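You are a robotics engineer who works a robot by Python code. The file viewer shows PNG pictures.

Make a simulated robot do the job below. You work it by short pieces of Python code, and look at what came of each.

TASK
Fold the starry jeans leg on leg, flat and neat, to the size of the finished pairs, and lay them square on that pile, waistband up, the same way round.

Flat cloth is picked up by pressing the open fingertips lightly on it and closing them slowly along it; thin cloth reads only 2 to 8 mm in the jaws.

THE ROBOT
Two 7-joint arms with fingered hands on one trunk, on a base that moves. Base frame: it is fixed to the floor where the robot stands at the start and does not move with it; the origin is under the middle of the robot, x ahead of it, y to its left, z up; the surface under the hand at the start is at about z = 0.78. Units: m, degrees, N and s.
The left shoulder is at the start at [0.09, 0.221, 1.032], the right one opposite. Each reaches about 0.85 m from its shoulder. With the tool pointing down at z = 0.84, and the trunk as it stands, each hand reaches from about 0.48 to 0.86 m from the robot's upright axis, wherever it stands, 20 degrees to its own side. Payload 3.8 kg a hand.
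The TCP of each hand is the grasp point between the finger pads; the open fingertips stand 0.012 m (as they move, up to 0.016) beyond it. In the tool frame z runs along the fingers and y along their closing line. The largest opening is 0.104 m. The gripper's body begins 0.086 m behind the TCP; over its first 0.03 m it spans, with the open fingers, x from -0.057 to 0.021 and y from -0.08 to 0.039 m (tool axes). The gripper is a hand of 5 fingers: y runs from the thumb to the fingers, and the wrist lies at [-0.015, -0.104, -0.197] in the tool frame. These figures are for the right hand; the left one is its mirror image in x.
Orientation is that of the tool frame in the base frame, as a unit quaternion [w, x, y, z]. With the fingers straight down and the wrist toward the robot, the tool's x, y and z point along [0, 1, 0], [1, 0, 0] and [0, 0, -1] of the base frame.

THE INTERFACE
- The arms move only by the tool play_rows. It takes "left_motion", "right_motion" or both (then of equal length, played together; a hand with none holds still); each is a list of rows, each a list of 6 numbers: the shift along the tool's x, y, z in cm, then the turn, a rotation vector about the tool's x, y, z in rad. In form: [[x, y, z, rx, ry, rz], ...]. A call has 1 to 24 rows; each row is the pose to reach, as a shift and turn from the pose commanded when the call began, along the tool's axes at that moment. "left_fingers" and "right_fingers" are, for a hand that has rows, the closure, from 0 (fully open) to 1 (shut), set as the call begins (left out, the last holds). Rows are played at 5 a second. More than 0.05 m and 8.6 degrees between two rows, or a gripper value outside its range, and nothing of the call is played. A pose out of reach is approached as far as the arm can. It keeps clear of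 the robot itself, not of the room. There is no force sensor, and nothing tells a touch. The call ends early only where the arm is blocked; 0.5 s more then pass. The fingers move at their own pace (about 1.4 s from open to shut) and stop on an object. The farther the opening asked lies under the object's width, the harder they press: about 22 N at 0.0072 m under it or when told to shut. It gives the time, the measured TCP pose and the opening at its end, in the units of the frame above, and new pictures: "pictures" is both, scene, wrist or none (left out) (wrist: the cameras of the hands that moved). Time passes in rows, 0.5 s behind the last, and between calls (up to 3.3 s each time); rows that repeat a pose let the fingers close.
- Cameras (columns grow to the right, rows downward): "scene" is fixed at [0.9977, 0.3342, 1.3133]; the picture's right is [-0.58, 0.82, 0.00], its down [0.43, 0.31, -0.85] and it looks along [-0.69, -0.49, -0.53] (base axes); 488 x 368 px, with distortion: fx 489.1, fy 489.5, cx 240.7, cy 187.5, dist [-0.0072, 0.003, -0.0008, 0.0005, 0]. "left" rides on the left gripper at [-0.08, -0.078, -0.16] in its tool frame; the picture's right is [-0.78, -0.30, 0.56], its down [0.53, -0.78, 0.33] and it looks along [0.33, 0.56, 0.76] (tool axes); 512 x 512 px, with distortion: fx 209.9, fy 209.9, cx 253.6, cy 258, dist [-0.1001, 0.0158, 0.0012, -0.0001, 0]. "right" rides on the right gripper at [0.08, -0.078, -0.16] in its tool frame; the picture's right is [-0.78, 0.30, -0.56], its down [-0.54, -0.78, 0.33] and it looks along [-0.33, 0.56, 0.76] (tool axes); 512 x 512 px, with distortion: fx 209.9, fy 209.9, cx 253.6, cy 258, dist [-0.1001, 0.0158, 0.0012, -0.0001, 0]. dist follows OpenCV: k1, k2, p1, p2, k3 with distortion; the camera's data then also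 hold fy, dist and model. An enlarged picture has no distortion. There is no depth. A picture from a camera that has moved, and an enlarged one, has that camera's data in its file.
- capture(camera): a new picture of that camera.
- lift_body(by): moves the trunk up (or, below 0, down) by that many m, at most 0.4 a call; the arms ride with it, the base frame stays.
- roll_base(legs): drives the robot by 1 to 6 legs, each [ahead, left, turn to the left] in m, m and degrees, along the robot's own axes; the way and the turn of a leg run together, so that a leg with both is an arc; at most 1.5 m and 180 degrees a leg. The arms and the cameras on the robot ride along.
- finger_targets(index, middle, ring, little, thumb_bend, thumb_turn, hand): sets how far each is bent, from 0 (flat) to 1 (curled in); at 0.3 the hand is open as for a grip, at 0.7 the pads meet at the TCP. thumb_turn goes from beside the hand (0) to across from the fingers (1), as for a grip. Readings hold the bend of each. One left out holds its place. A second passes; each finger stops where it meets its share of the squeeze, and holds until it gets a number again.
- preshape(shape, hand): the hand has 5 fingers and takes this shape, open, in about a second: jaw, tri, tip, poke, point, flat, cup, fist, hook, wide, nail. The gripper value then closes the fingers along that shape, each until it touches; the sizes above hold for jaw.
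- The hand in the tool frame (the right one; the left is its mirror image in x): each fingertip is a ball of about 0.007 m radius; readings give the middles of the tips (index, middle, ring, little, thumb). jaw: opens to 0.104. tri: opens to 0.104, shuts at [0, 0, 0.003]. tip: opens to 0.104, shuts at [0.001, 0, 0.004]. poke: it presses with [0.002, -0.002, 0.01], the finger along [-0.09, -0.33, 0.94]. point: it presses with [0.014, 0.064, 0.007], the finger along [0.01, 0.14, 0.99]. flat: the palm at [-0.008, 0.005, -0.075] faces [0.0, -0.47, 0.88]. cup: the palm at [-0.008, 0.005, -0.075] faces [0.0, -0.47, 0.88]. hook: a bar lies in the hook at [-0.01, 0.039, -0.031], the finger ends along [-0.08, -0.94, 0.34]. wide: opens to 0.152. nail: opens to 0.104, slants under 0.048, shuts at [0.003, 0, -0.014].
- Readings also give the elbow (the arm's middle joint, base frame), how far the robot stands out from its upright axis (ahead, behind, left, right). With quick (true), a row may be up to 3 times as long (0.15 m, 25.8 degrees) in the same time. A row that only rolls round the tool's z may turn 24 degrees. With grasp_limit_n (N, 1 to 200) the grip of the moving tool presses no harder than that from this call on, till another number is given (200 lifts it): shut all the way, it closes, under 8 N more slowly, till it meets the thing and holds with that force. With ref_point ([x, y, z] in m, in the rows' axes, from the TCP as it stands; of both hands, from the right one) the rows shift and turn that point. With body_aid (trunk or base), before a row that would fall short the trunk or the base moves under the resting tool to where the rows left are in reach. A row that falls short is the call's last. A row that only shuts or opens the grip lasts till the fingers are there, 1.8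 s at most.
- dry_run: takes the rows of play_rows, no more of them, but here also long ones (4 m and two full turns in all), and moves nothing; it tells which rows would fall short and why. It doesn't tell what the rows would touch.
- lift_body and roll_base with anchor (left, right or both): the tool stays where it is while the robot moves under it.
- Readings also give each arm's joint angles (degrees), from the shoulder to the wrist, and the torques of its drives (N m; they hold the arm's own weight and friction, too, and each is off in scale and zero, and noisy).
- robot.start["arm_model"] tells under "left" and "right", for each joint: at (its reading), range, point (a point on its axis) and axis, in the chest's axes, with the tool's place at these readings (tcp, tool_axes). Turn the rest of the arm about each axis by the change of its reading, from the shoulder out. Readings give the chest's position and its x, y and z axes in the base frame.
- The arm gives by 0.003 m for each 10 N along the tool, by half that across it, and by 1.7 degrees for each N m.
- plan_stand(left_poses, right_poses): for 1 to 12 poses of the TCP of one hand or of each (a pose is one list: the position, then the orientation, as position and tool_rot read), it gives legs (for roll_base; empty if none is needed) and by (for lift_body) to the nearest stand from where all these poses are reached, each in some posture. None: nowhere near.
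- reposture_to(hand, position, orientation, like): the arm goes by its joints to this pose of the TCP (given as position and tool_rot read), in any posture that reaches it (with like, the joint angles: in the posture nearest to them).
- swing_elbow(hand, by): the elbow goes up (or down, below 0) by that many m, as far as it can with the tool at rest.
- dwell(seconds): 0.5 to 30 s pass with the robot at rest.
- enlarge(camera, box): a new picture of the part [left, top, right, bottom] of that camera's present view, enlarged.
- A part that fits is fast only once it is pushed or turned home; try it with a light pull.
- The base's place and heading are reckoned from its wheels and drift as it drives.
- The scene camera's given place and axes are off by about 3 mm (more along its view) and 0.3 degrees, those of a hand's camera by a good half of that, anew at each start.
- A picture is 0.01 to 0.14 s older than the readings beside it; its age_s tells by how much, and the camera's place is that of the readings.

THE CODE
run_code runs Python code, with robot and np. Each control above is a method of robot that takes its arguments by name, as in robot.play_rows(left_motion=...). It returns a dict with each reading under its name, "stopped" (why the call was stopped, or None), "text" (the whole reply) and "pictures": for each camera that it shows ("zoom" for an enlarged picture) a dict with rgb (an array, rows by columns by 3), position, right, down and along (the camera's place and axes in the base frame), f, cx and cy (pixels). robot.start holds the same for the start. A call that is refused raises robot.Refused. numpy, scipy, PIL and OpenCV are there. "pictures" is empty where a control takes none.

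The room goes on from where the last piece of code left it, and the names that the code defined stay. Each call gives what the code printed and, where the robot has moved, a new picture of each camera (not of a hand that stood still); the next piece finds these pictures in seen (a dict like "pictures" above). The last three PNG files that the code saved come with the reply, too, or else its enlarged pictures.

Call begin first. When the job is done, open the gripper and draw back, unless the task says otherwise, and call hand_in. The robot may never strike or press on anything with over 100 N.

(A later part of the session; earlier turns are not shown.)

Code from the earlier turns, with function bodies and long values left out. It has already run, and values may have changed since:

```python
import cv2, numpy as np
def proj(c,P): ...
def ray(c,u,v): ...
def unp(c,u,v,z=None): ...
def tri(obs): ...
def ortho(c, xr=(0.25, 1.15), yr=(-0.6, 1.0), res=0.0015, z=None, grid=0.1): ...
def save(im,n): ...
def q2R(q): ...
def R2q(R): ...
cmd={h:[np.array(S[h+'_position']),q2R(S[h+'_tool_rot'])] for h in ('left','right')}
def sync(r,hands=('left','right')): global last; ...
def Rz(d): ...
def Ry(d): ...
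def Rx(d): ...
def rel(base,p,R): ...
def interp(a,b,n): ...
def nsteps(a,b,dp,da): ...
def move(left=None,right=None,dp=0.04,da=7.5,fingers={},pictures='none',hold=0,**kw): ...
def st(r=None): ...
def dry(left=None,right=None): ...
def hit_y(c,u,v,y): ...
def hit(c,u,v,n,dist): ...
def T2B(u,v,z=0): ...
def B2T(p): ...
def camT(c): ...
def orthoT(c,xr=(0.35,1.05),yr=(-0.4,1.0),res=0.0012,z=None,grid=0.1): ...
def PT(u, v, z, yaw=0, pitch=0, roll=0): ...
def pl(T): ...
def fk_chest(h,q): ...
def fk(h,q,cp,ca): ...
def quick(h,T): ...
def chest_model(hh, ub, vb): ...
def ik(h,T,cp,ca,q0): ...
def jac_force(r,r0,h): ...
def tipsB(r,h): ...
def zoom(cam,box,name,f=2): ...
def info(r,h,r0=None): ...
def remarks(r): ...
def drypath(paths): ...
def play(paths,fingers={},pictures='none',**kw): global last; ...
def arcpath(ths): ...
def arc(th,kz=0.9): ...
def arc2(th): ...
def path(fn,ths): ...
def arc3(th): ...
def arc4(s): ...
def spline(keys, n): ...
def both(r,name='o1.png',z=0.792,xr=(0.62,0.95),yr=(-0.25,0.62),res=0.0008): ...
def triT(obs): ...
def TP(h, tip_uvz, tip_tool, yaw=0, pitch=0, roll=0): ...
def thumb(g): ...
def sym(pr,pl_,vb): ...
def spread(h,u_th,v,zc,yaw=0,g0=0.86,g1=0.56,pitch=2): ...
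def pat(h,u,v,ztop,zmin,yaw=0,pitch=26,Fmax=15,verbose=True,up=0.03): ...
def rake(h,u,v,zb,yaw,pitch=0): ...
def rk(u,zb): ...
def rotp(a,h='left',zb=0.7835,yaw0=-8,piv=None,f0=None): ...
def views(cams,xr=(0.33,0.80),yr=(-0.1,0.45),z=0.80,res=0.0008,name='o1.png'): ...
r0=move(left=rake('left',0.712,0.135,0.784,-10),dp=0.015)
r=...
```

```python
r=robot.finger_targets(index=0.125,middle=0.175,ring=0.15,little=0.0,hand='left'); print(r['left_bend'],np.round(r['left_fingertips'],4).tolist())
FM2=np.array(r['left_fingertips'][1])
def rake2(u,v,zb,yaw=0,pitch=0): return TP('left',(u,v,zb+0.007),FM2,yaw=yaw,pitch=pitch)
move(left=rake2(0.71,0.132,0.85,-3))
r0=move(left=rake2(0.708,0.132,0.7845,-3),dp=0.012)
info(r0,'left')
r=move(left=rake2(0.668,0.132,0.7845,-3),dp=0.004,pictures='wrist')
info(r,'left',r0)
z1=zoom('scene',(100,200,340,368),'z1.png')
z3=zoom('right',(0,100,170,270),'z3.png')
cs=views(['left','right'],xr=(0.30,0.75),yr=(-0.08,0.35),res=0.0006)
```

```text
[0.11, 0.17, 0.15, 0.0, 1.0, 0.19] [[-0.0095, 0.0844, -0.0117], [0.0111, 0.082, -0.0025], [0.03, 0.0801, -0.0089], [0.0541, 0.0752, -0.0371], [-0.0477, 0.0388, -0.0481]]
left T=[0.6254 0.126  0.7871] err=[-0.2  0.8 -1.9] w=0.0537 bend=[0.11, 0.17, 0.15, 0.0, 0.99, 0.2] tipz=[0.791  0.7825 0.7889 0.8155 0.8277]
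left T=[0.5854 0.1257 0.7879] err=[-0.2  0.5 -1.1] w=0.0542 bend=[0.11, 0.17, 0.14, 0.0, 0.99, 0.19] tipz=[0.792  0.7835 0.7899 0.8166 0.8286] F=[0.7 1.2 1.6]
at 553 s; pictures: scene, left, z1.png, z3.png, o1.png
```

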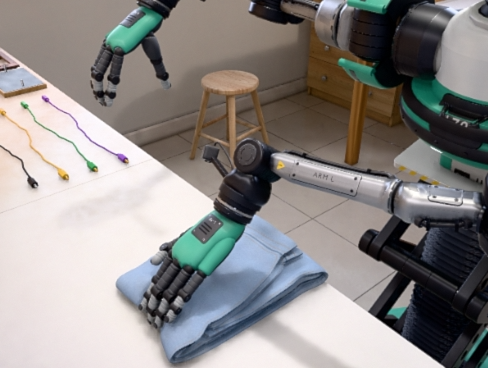

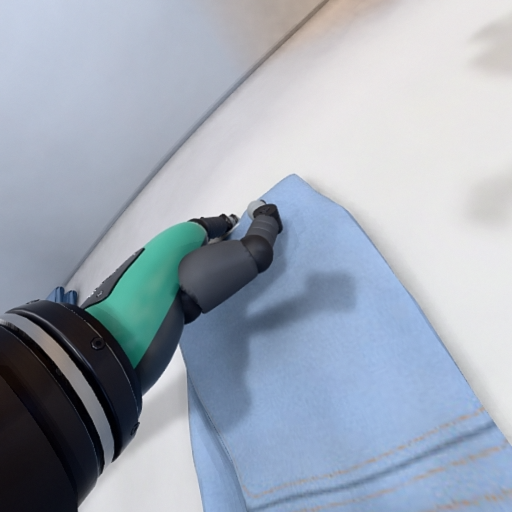

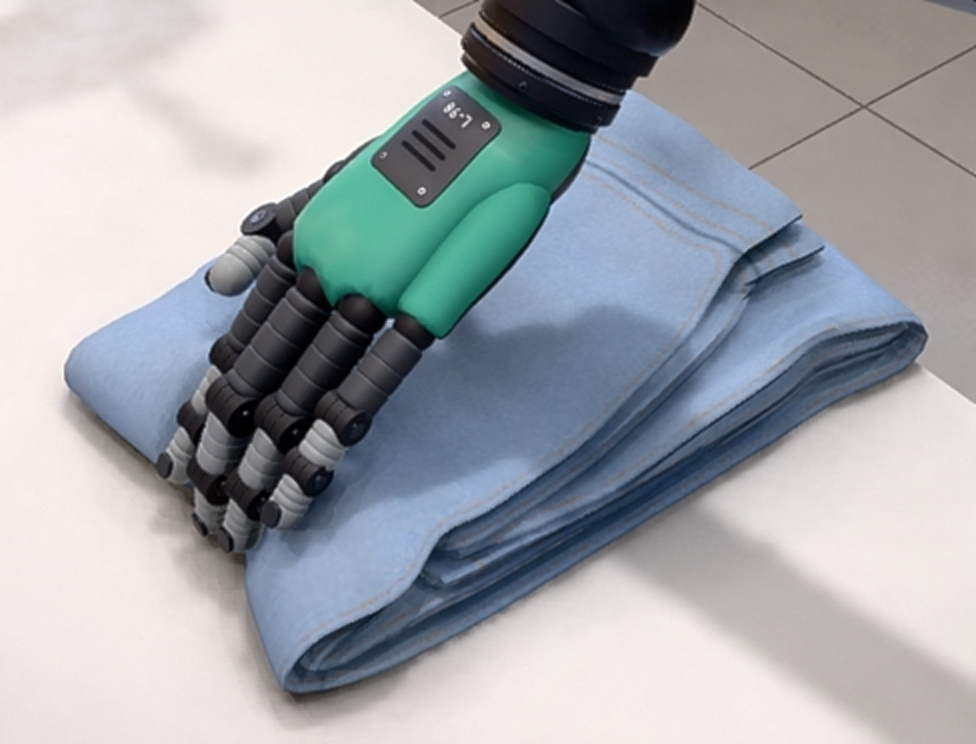

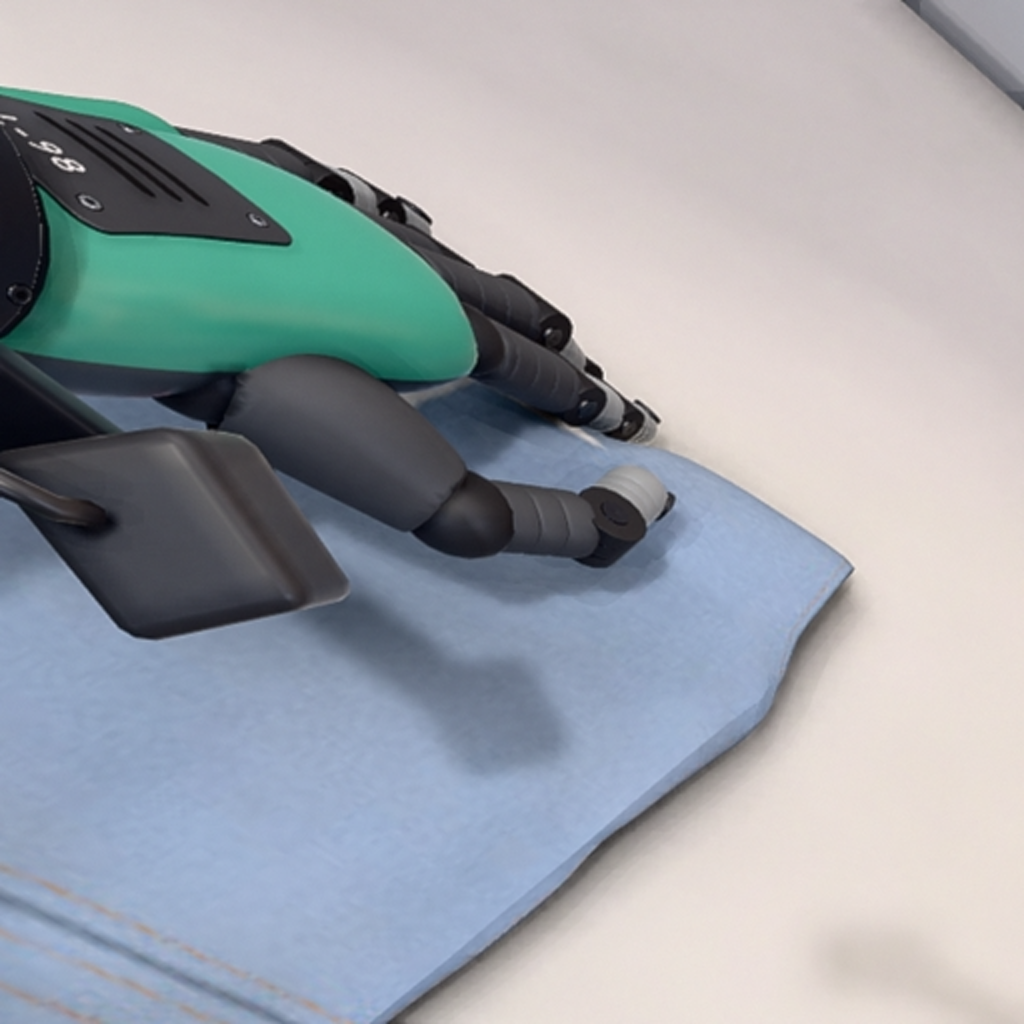

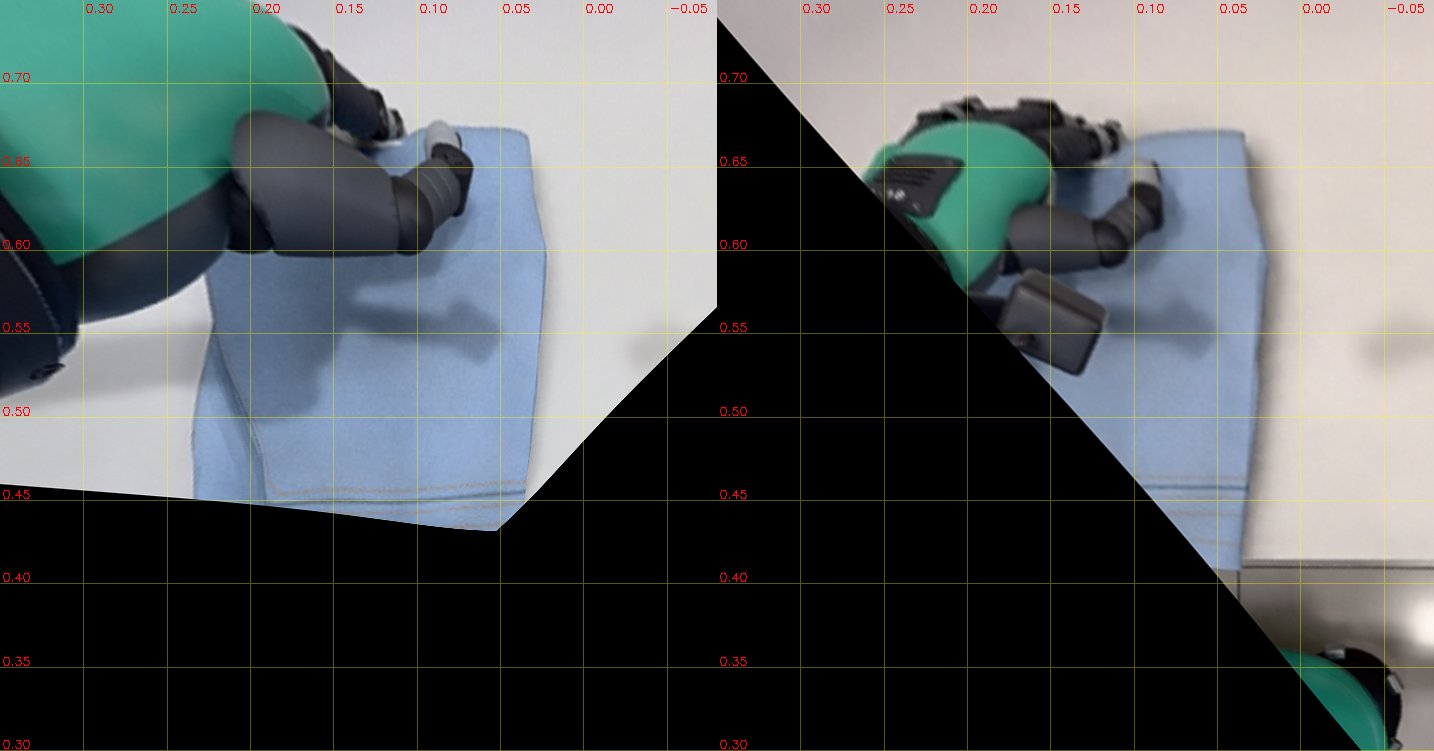

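```python
move(left=rake2(0.71,0.132,0.786,-3),dp=0.006)
move(left=rake2(0.72,0.14,0.88,-3),dp=0.02)
move(left=PT(0.56,0.46,0.98,yaw=10),right=PT(0.50,0.02,1.02,yaw=0))
z1=zoom('scene',(100,200,340,368),'z1.png')
r=robot.roll_base(legs=[[0,-0.22,0.3]]); sync(r); print(remarks(r),r['stopped']); st(r); print(B2T([*r['robot x, y, heading'][:2],0]))
cs=views(['left','right'],xr=(0.30,0.75),yr=(-0.08,0.35),res=0.0006)
```

```text
[] None
left [0.6007 0.0792 0.9797] err mm [0. 0. 0.] deg [0. 0. 0.] w 0.0541 q [104.4, 59.5, -75.0, 119.6, 64.1, -90.2, 67.2] elb [0.3942, 0.4054, 1.0962]
right [ 0.4273 -0.3298  1.0194] err mm [0. 0. 0.] deg [0. 0. 0.] w 0.1039 q [110.6, 75.8, -72.1, 128.6, 78.2, -86.1, 51.8] elb [0.0688, -0.4945, 1.1052]
base [0.0344, 0.0324, -15.1] chest [0.0708, 0.0187, 1.0893] [-0.166, 0.29] t 561.3
[0.02466647 0.04030738 0.        ]
at 561 s; pictures: scene, right, left, z1.png, o1.png
```

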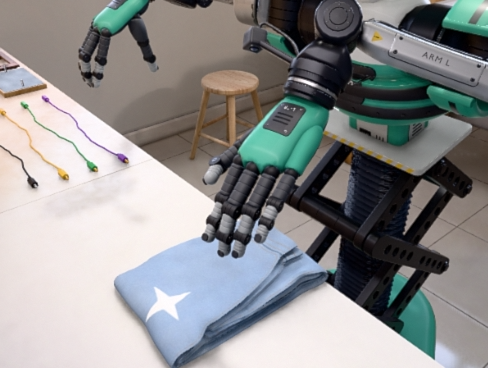

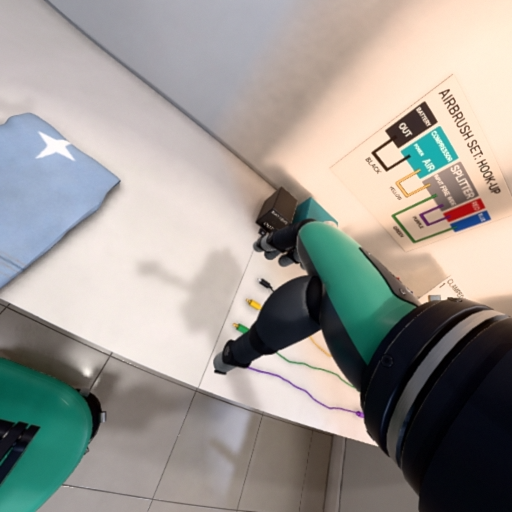

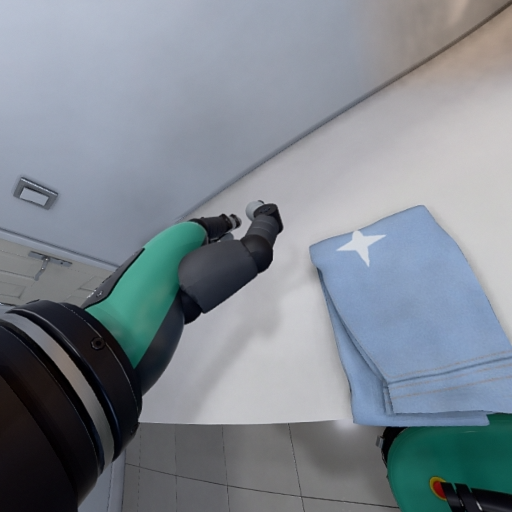

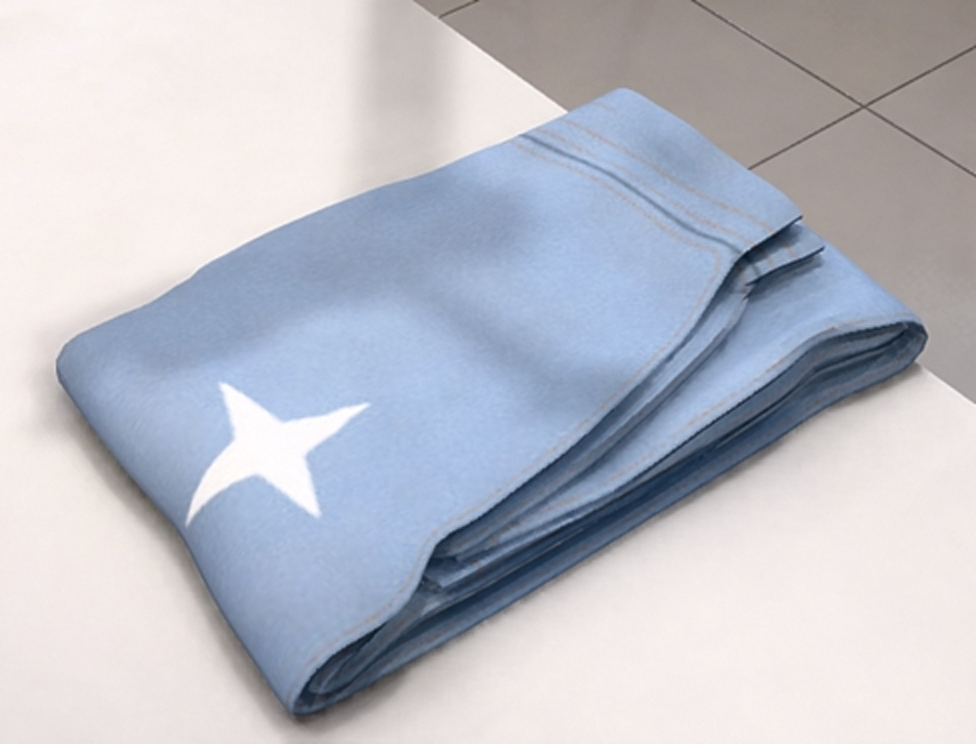

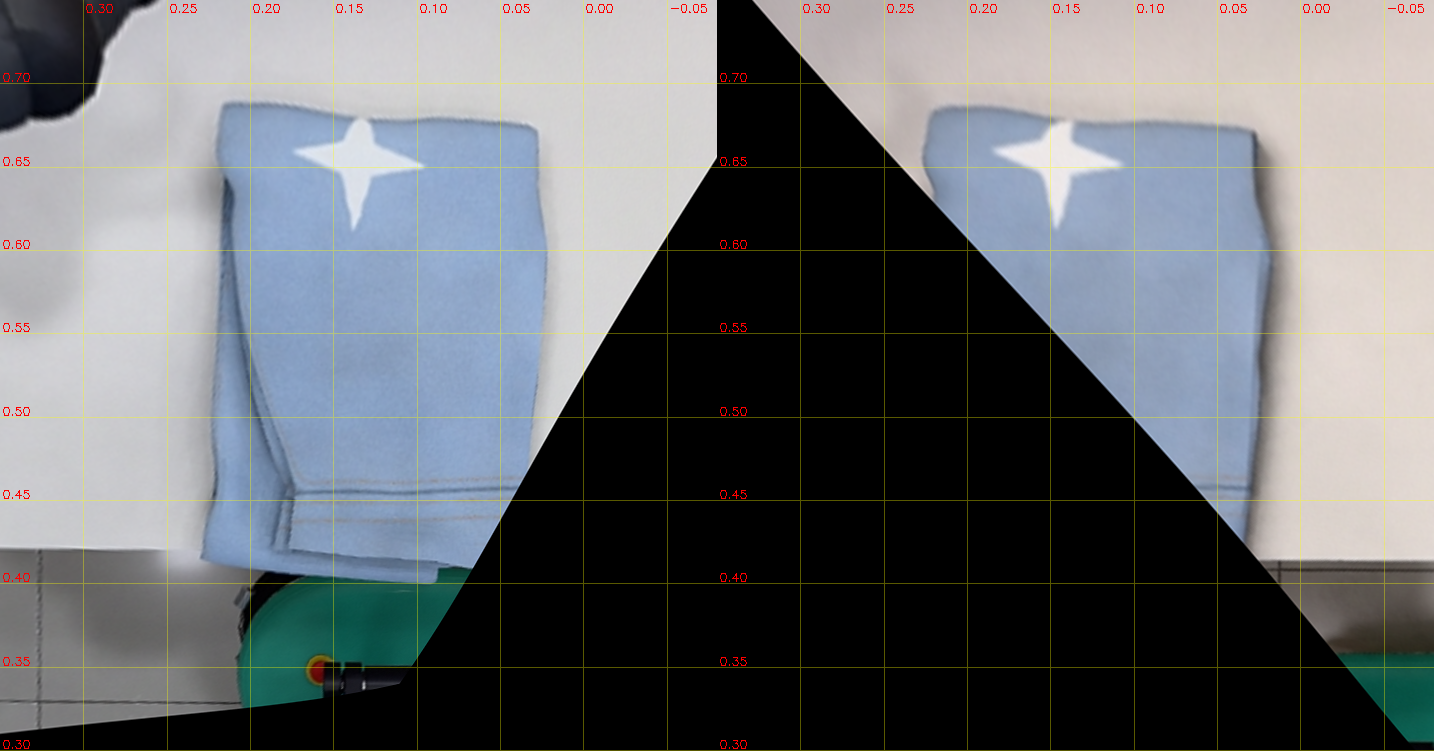

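```python
r=robot.finger_targets(index=0.27,middle=0.30,ring=0.30,little=0.25,hand='left'); print(r['left_bend'],np.round(r['left_fingertips'],4).tolist())
FM2=np.array(r['left_fingertips'][1])
D=np.array([-np.sin(np.radians(30)),-np.cos(np.radians(30))]); C0=np.array([0.603,0.226])
def dg(s,zb=0.7835,yaw=76): return list(rake2(*(C0+D*s),zb,yaw))
drypath({'left':[dg(-0.025,0.90),dg(-0.025),dg(0),dg(0.05),dg(0.11)]})
move(right=PT(0.50,-0.12,1.03,yaw=10))
move(left=dg(-0.025,0.88))
r0=move(left=dg(-0.022),dp=0.015); info(r0,'left'); st()
r=move(left=dg(0.035),dp=0.004,pictures='wrist'); info(r,'left',r0)
cs=views(['left','right'],xr=(0.30,0.75),yr=(-0.08,0.35),res=0.0006)
z1=zoom('scene',(100,200,340,368),'z1.png')
```

```text
[0.28, 0.3, 0.3, 0.17, 0.98, 0.19] [[-0.0062, 0.0632, 0.0008], [0.0107, 0.0598, 0.0043], [0.0265, 0.0604, 0.001], [0.0459, 0.0667, -0.0265], [-0.0472, 0.0391, -0.0491]]
['every row is in reach']
left T=[0.6096 0.1844 0.7962] err=[-0.4 -0.   1.4] w=0.0535 bend=[0.28, 0.3, 0.3, 0.25, 0.98, 0.19] tipz=[0.7868 0.7848 0.7882 0.8108 0.8378]
left [0.6366 0.0176 0.7962] err mm [-0.4  0.1  1.4] deg [-0.1  0.  -0.3] w 0.0535 q [105.8, 22.0, -108.7, 82.6, 69.9, -100.0, 136.7] elb [0.4606, 0.2271, 1.0868]
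right [ 0.4507 -0.2442  1.0298] err mm [-0.1  3.1 -0.2] deg [-0.1 -0.2  0.3] w 0.1039 q [112.4, 62.3, -72.3, 126.9, 79.1, -86.5, 54.2] elb [0.1389, -0.4824, 1.118]
base [0.0345, 0.0328, -15.1] chest [0.071, 0.0209, 1.0888] [-0.166, 0.29] t 568.2
left T=[0.5804 0.1349 0.7959] err=[-1.1 -0.2  1.1] w=0.0526 bend=[0.27, 0.3, 0.3, 0.25, 1.0, 0.2] tipz=[0.7881 0.7853 0.7889 0.8106 0.8385] F=[1.  2.4 2.3]
at 572 s; pictures: scene, right, left, o1.png, z1.png
```

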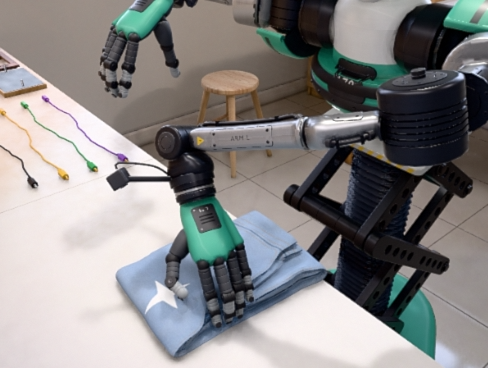

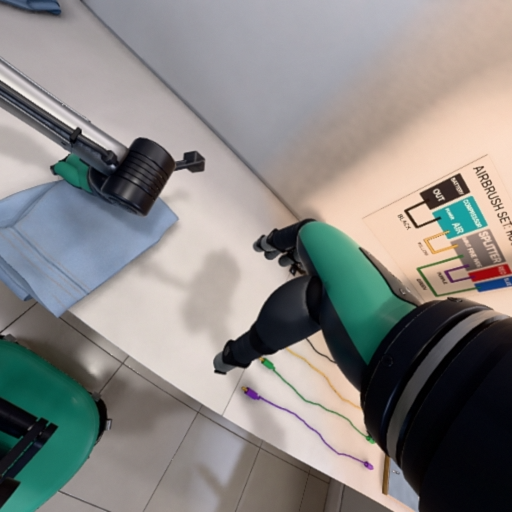

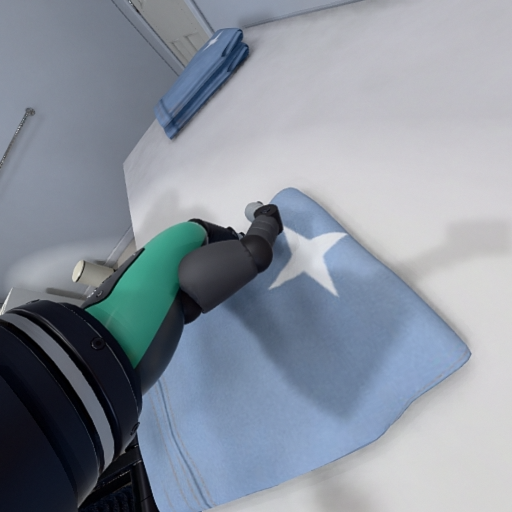

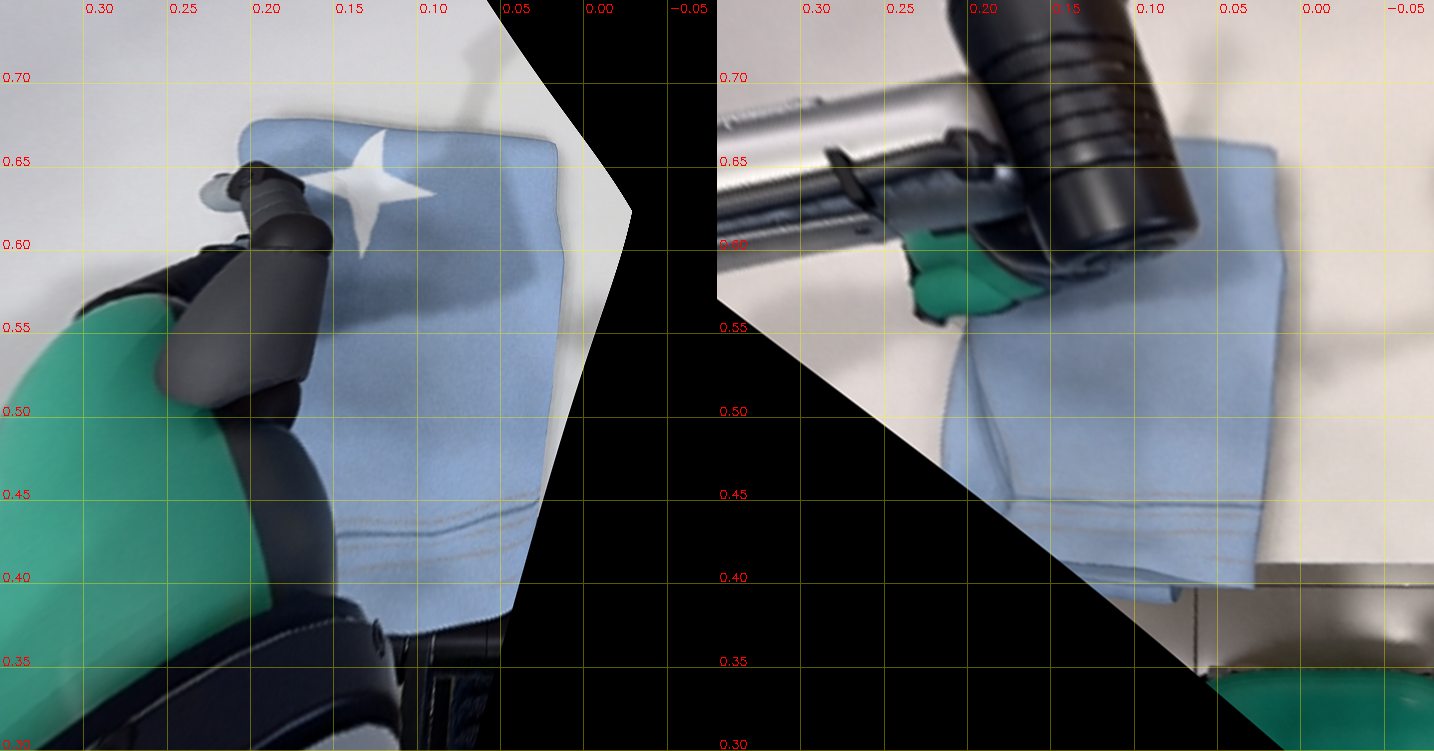

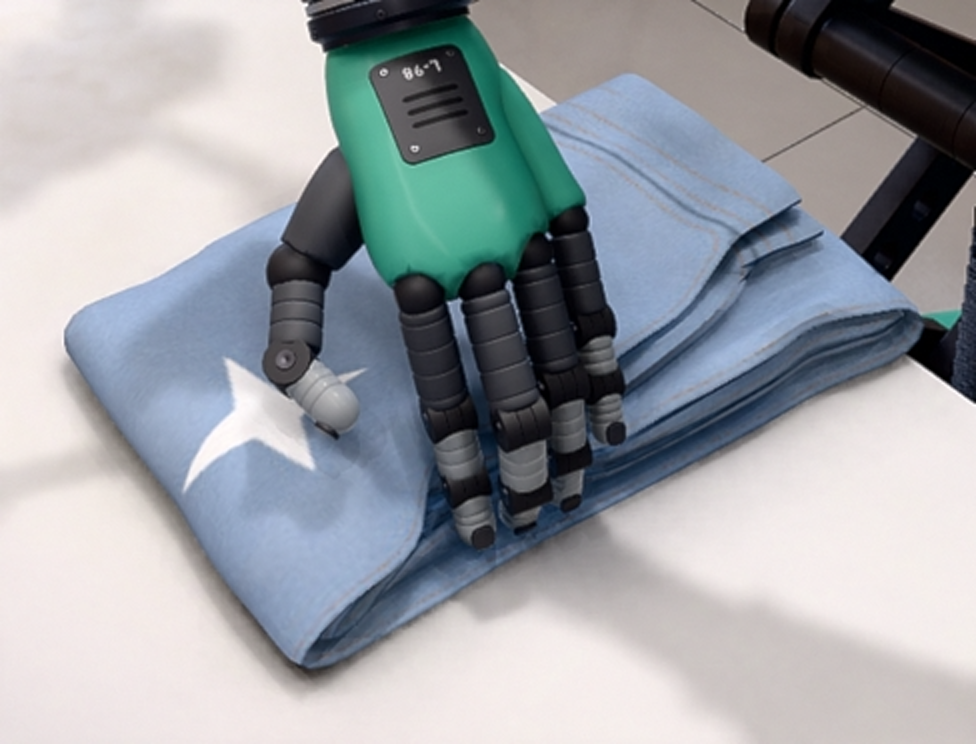

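```python
r=move(left=dg(0.06),dp=0.004,pictures='wrist'); info(r,'left',r0)
cs=views(['left','right'],xr=(0.30,0.75),yr=(-0.08,0.35),res=0.0006)
z1=zoom('scene',(100,200,340,368),'z1.png')
```

```text
left T=[0.5689 0.1147 0.7945] err=[-0.   1.2 -0.3] w=0.0531 bend=[0.27, 0.3, 0.3, 0.25, 1.0, 0.19] tipz=[0.7867 0.7839 0.7875 0.8092 0.8361] F=[1.  2.1 2.9]
at 573 s; pictures: scene, left, o1.png, z1.png
```

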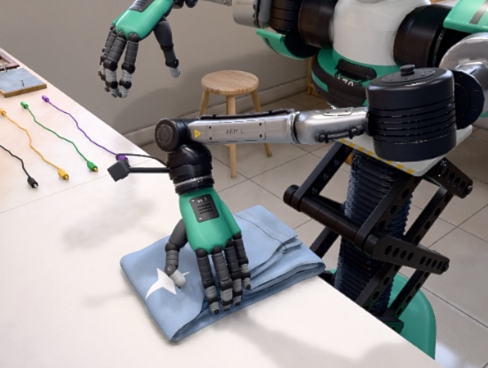

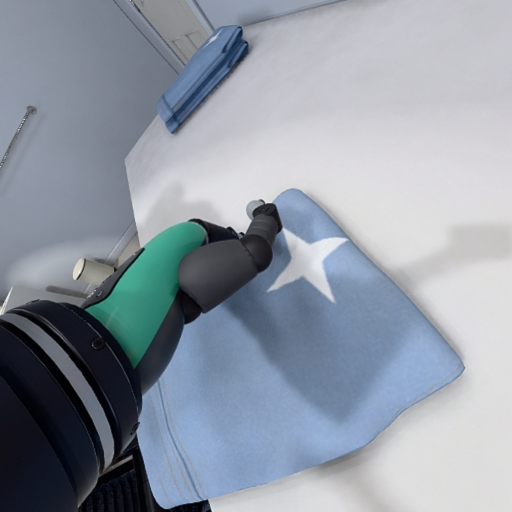

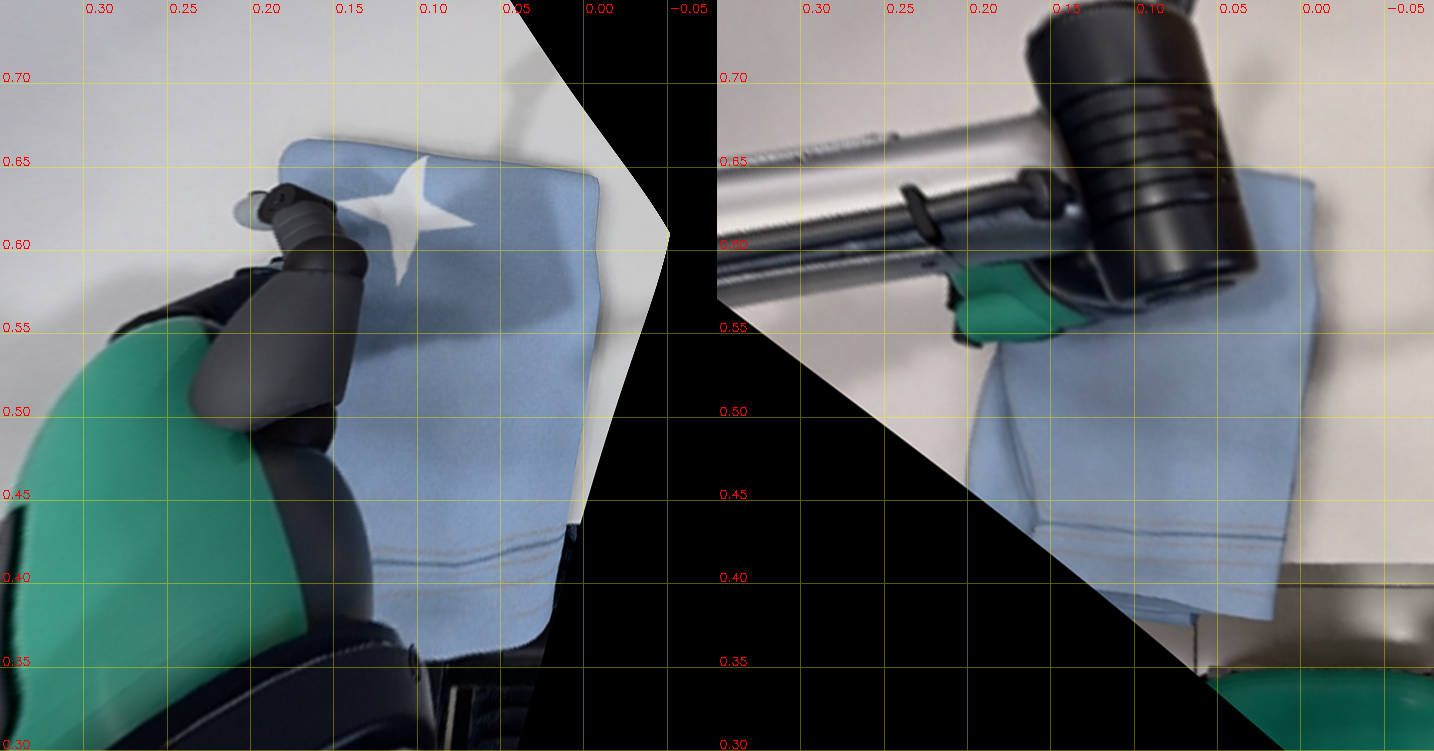

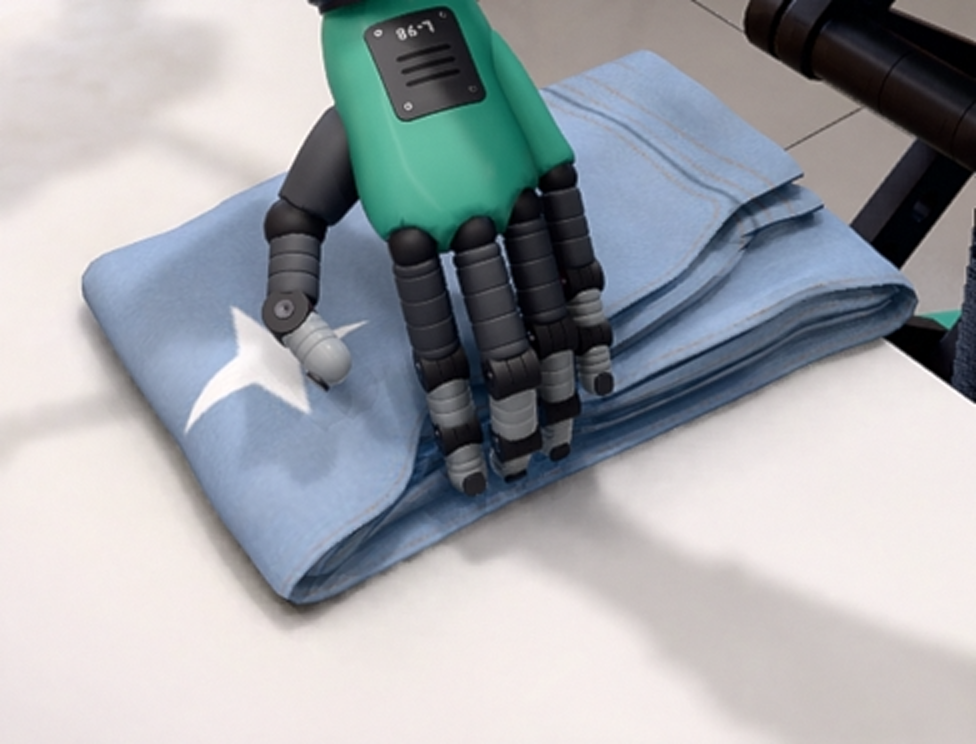

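```python
p=C0+D*0.06+np.array([-0.016,-0.013])
r=move(left=rake2(*p,0.7835,76),dp=0.004); info(r,'left',r0)
move(left=rake2(p[0],p[1]+0.05,0.787,76),dp=0.006)
move(left=rake2(p[0],p[1]+0.06,0.89,70),dp=0.02)
move(left=PT(0.53,0.25,0.99,yaw=5))
r=move(right=PT(0.50,-0.12,1.0,yaw=0))
cs=views(['left','right'],xr=(0.30,0.75),yr=(-0.12,0.31),res=0.0006)
z1=zoom('scene',(110,190,340,350),'z1.png')
z2=zoom('left',(290,150,512,400),'z2.png')
```

```text
left T=[0.5535 0.1017 0.7949] err=[0.5 1.2 0.1] w=0.0531 bend=[0.27, 0.3, 0.3, 0.25, 0.98, 0.19] tipz=[0.7871 0.7843 0.7879 0.8096 0.8366] F=[1.9 2.3 3. ]
at 583 s; pictures: scene, right, left, o1.png, z1.png, z2.png
```

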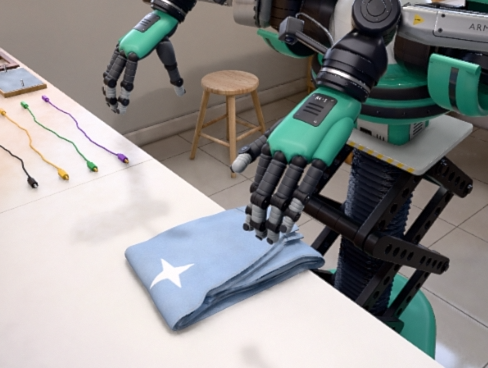

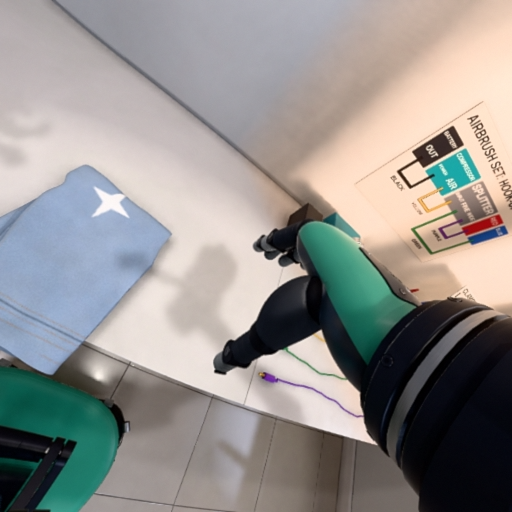

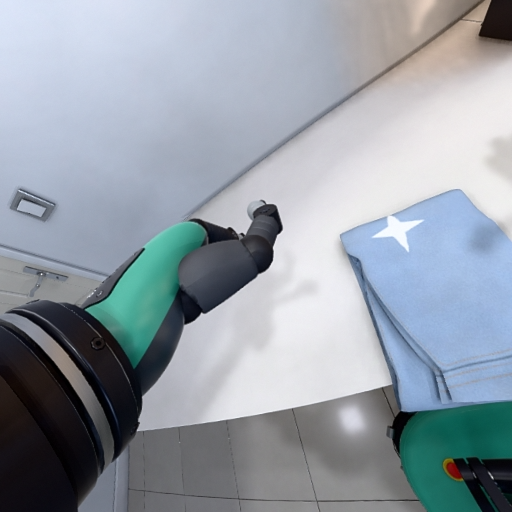

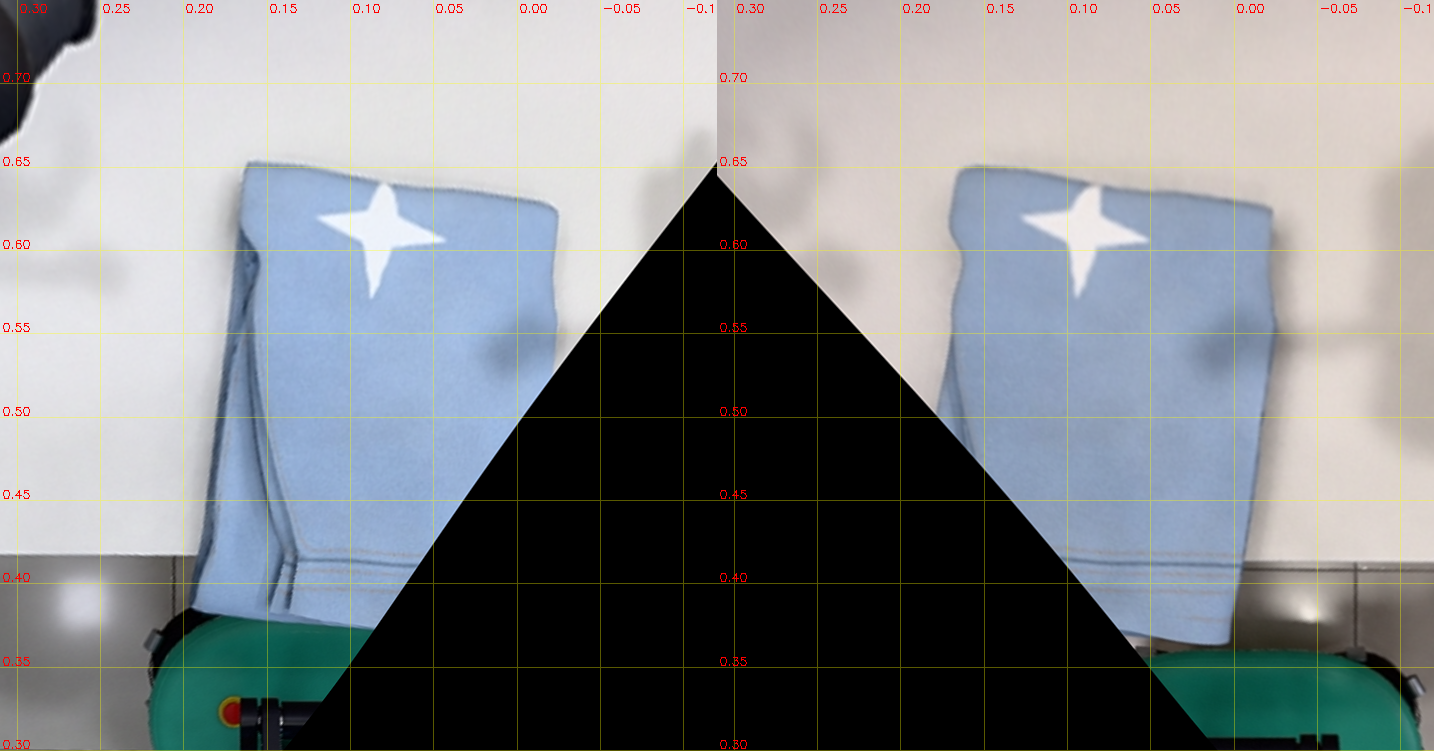

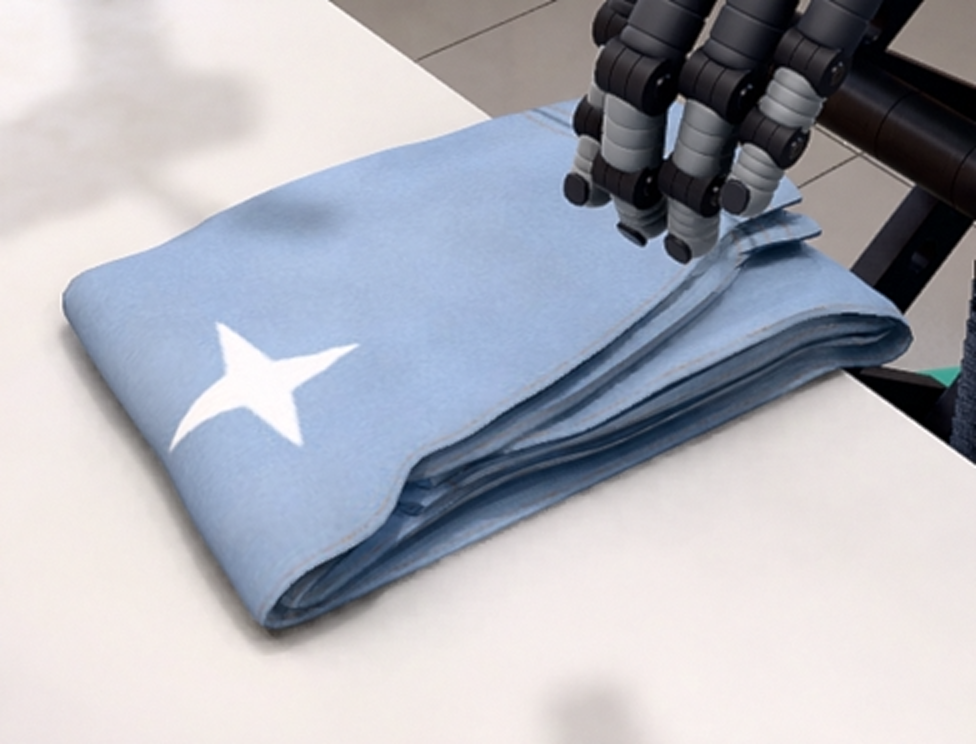

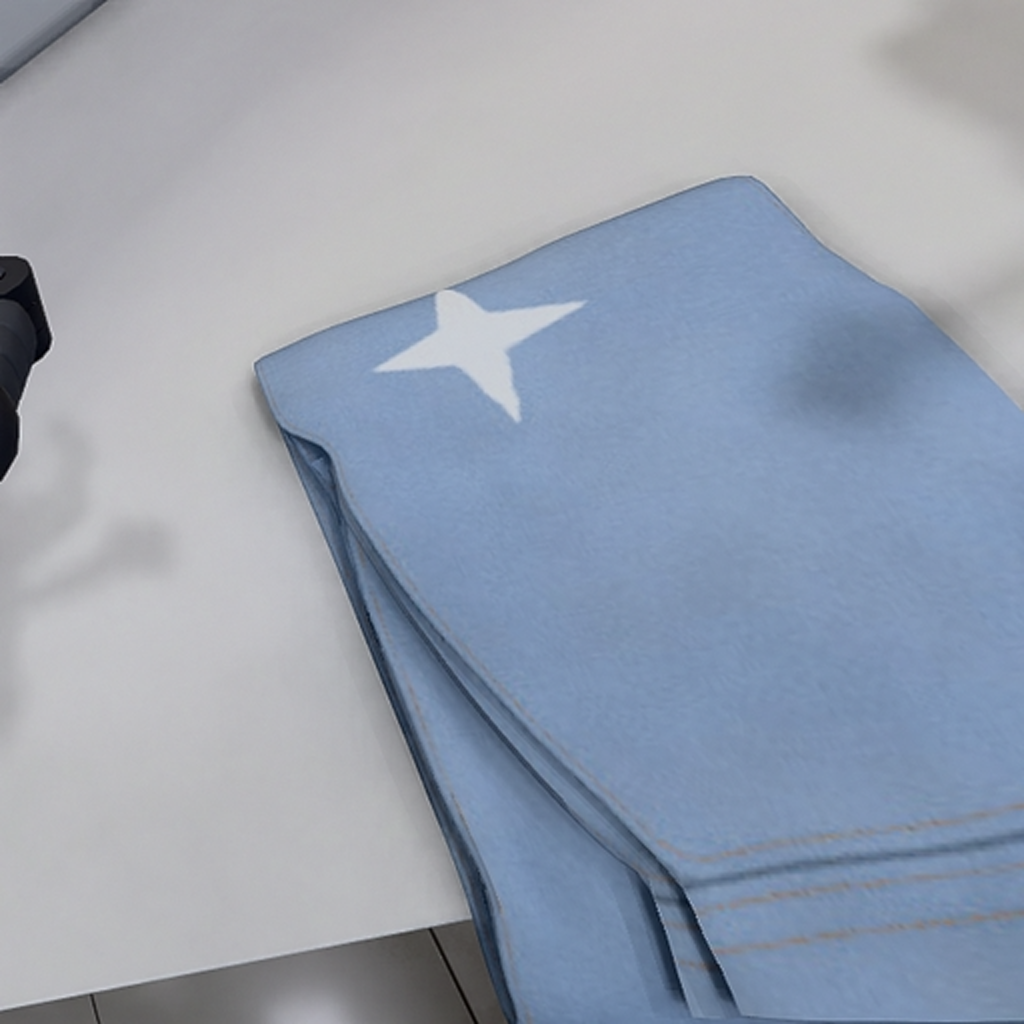

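```python
r=robot.preshape(shape='jaw',hand='left')
r=robot.roll_base(legs=[[-0.21,-0.09,0]]); sync(r); print(remarks(r),r['stopped']); st(r); print(B2T([*r['robot x, y, heading'][:2],0]))
print(B2T(cmd['left'][0]),B2T(cmd['right'][0]))
G=(0.402,0.097,0.801)
pre=spline([(*B2T(cmd['left'][0]),5,0),(0.30,0.125,0.95,-3,35),(0.29,0.112,0.86,-7,65),(0.30,0.11,0.803,-7,75)],20)
drypath({'left':pre+[list(PT(*G,-7,75))]})
lift=spline([(*G,-7,75),(0.41,0.096,0.87,-7,62),(0.45,0.091,0.96,-7,45),(0.52,0.083,1.04,-7,28),(0.56,0.078,1.10,-7,20)],20)
drypath({'left':pre[::5]+[list(PT(*G,-7,75))]+lift[1::2]})
```

```text
[] None
left [0.3469 0.0704 0.9897] err mm [0. 0. 0.] deg [0. 0. 0.] w 0.097 q [139.6, 66.1, -110.9, 125.2, 76.2, -75.6, 65.4] elb [0.12, 0.4065, 1.161]
right [ 0.2215 -0.2761  0.9993] err mm [0. 0. 0.] deg [0. 0. 0.] w 0.1039 q [109.9, 61.0, -75.6, 129.9, 71.6, -89.7, 67.1] elb [-0.0853, -0.5129, 1.1134]
base [-0.1907, -0.0027, -15.1] chest [-0.1602, -0.0132, 1.0915] [-0.168, 0.288] t 585.8
[-0.18327476 -0.05276498  0.        ]
[0.31616733 0.15916656 0.9897    ] [ 0.28632331 -0.20811637  0.9993    ]
['left hand would fall short: row 5, 6, 7, 8, 9, 10, 11, 12, 13, 14, 15, 16, 17, 18, 19, 20, 21 (row 5: joint 4 at its end (1 is at the shoulder); short by 0.009 m and 5.0 degrees; another posture of the arm reaches the last pose; with body_aid the robot looks for a place from which the rows are in reach)']
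['left hand would fall short: row 2, 3, 4, 5 (row 2: joint 4 at its end (1 is at the shoulder); short by 0.016 m and 10.0 degrees; another posture of the arm reaches the last pose; with body_aid the robot looks for a place from which the rows are in reach)']
at 586 s; pictures: scene, right, left
```

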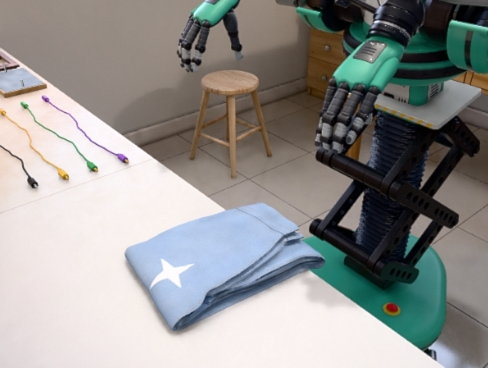

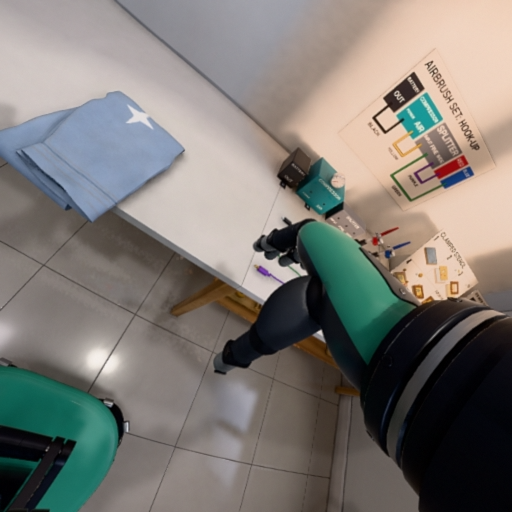

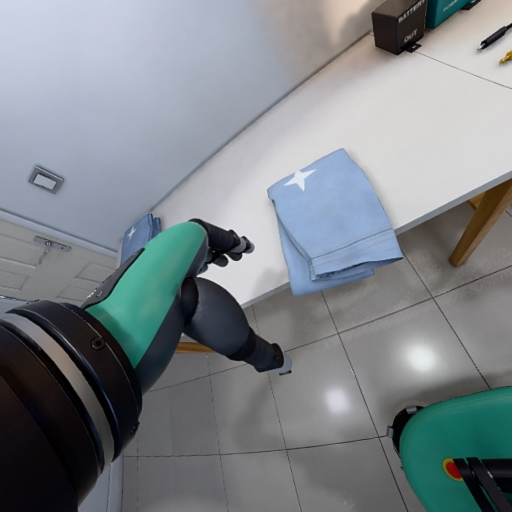

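```python
r=robot.roll_base(legs=[[-0.04,0,0]]); sync(r); print(B2T([*r['robot x, y, heading'][:2],0]))
p0=B2T(cmd['left'][0])
pre=spline([(*p0,5,0),(0.28,0.125,0.86,-3,5),(0.275,0.112,0.77,-7,35),(0.28,0.112,0.775,-7,65),(0.30,0.11,0.803,-7,75)],24)
drypath({'left':pre})
lift=spline([(*G,-7,75),(0.41,0.096,0.87,-7,62),(0.45,0.091,0.96,-7,45),(0.51,0.084,1.04,-7,28),(0.53,0.082,1.10,-7,20)],20)
drypath({'left':pre[1::2]+[list(PT(*G,-7,75))]+lift[1::2]})
z2=zoom('left',(260,140,420,300),'z2.png')
z3=zoom('right',(0,70,200,240),'z3.png')
```

```text
[-0.22285663 -0.05547155  0.        ]
['every row is in reach']
['every row is in reach']
at 590 s; pictures: scene, right, left, z2.png, z3.png
```

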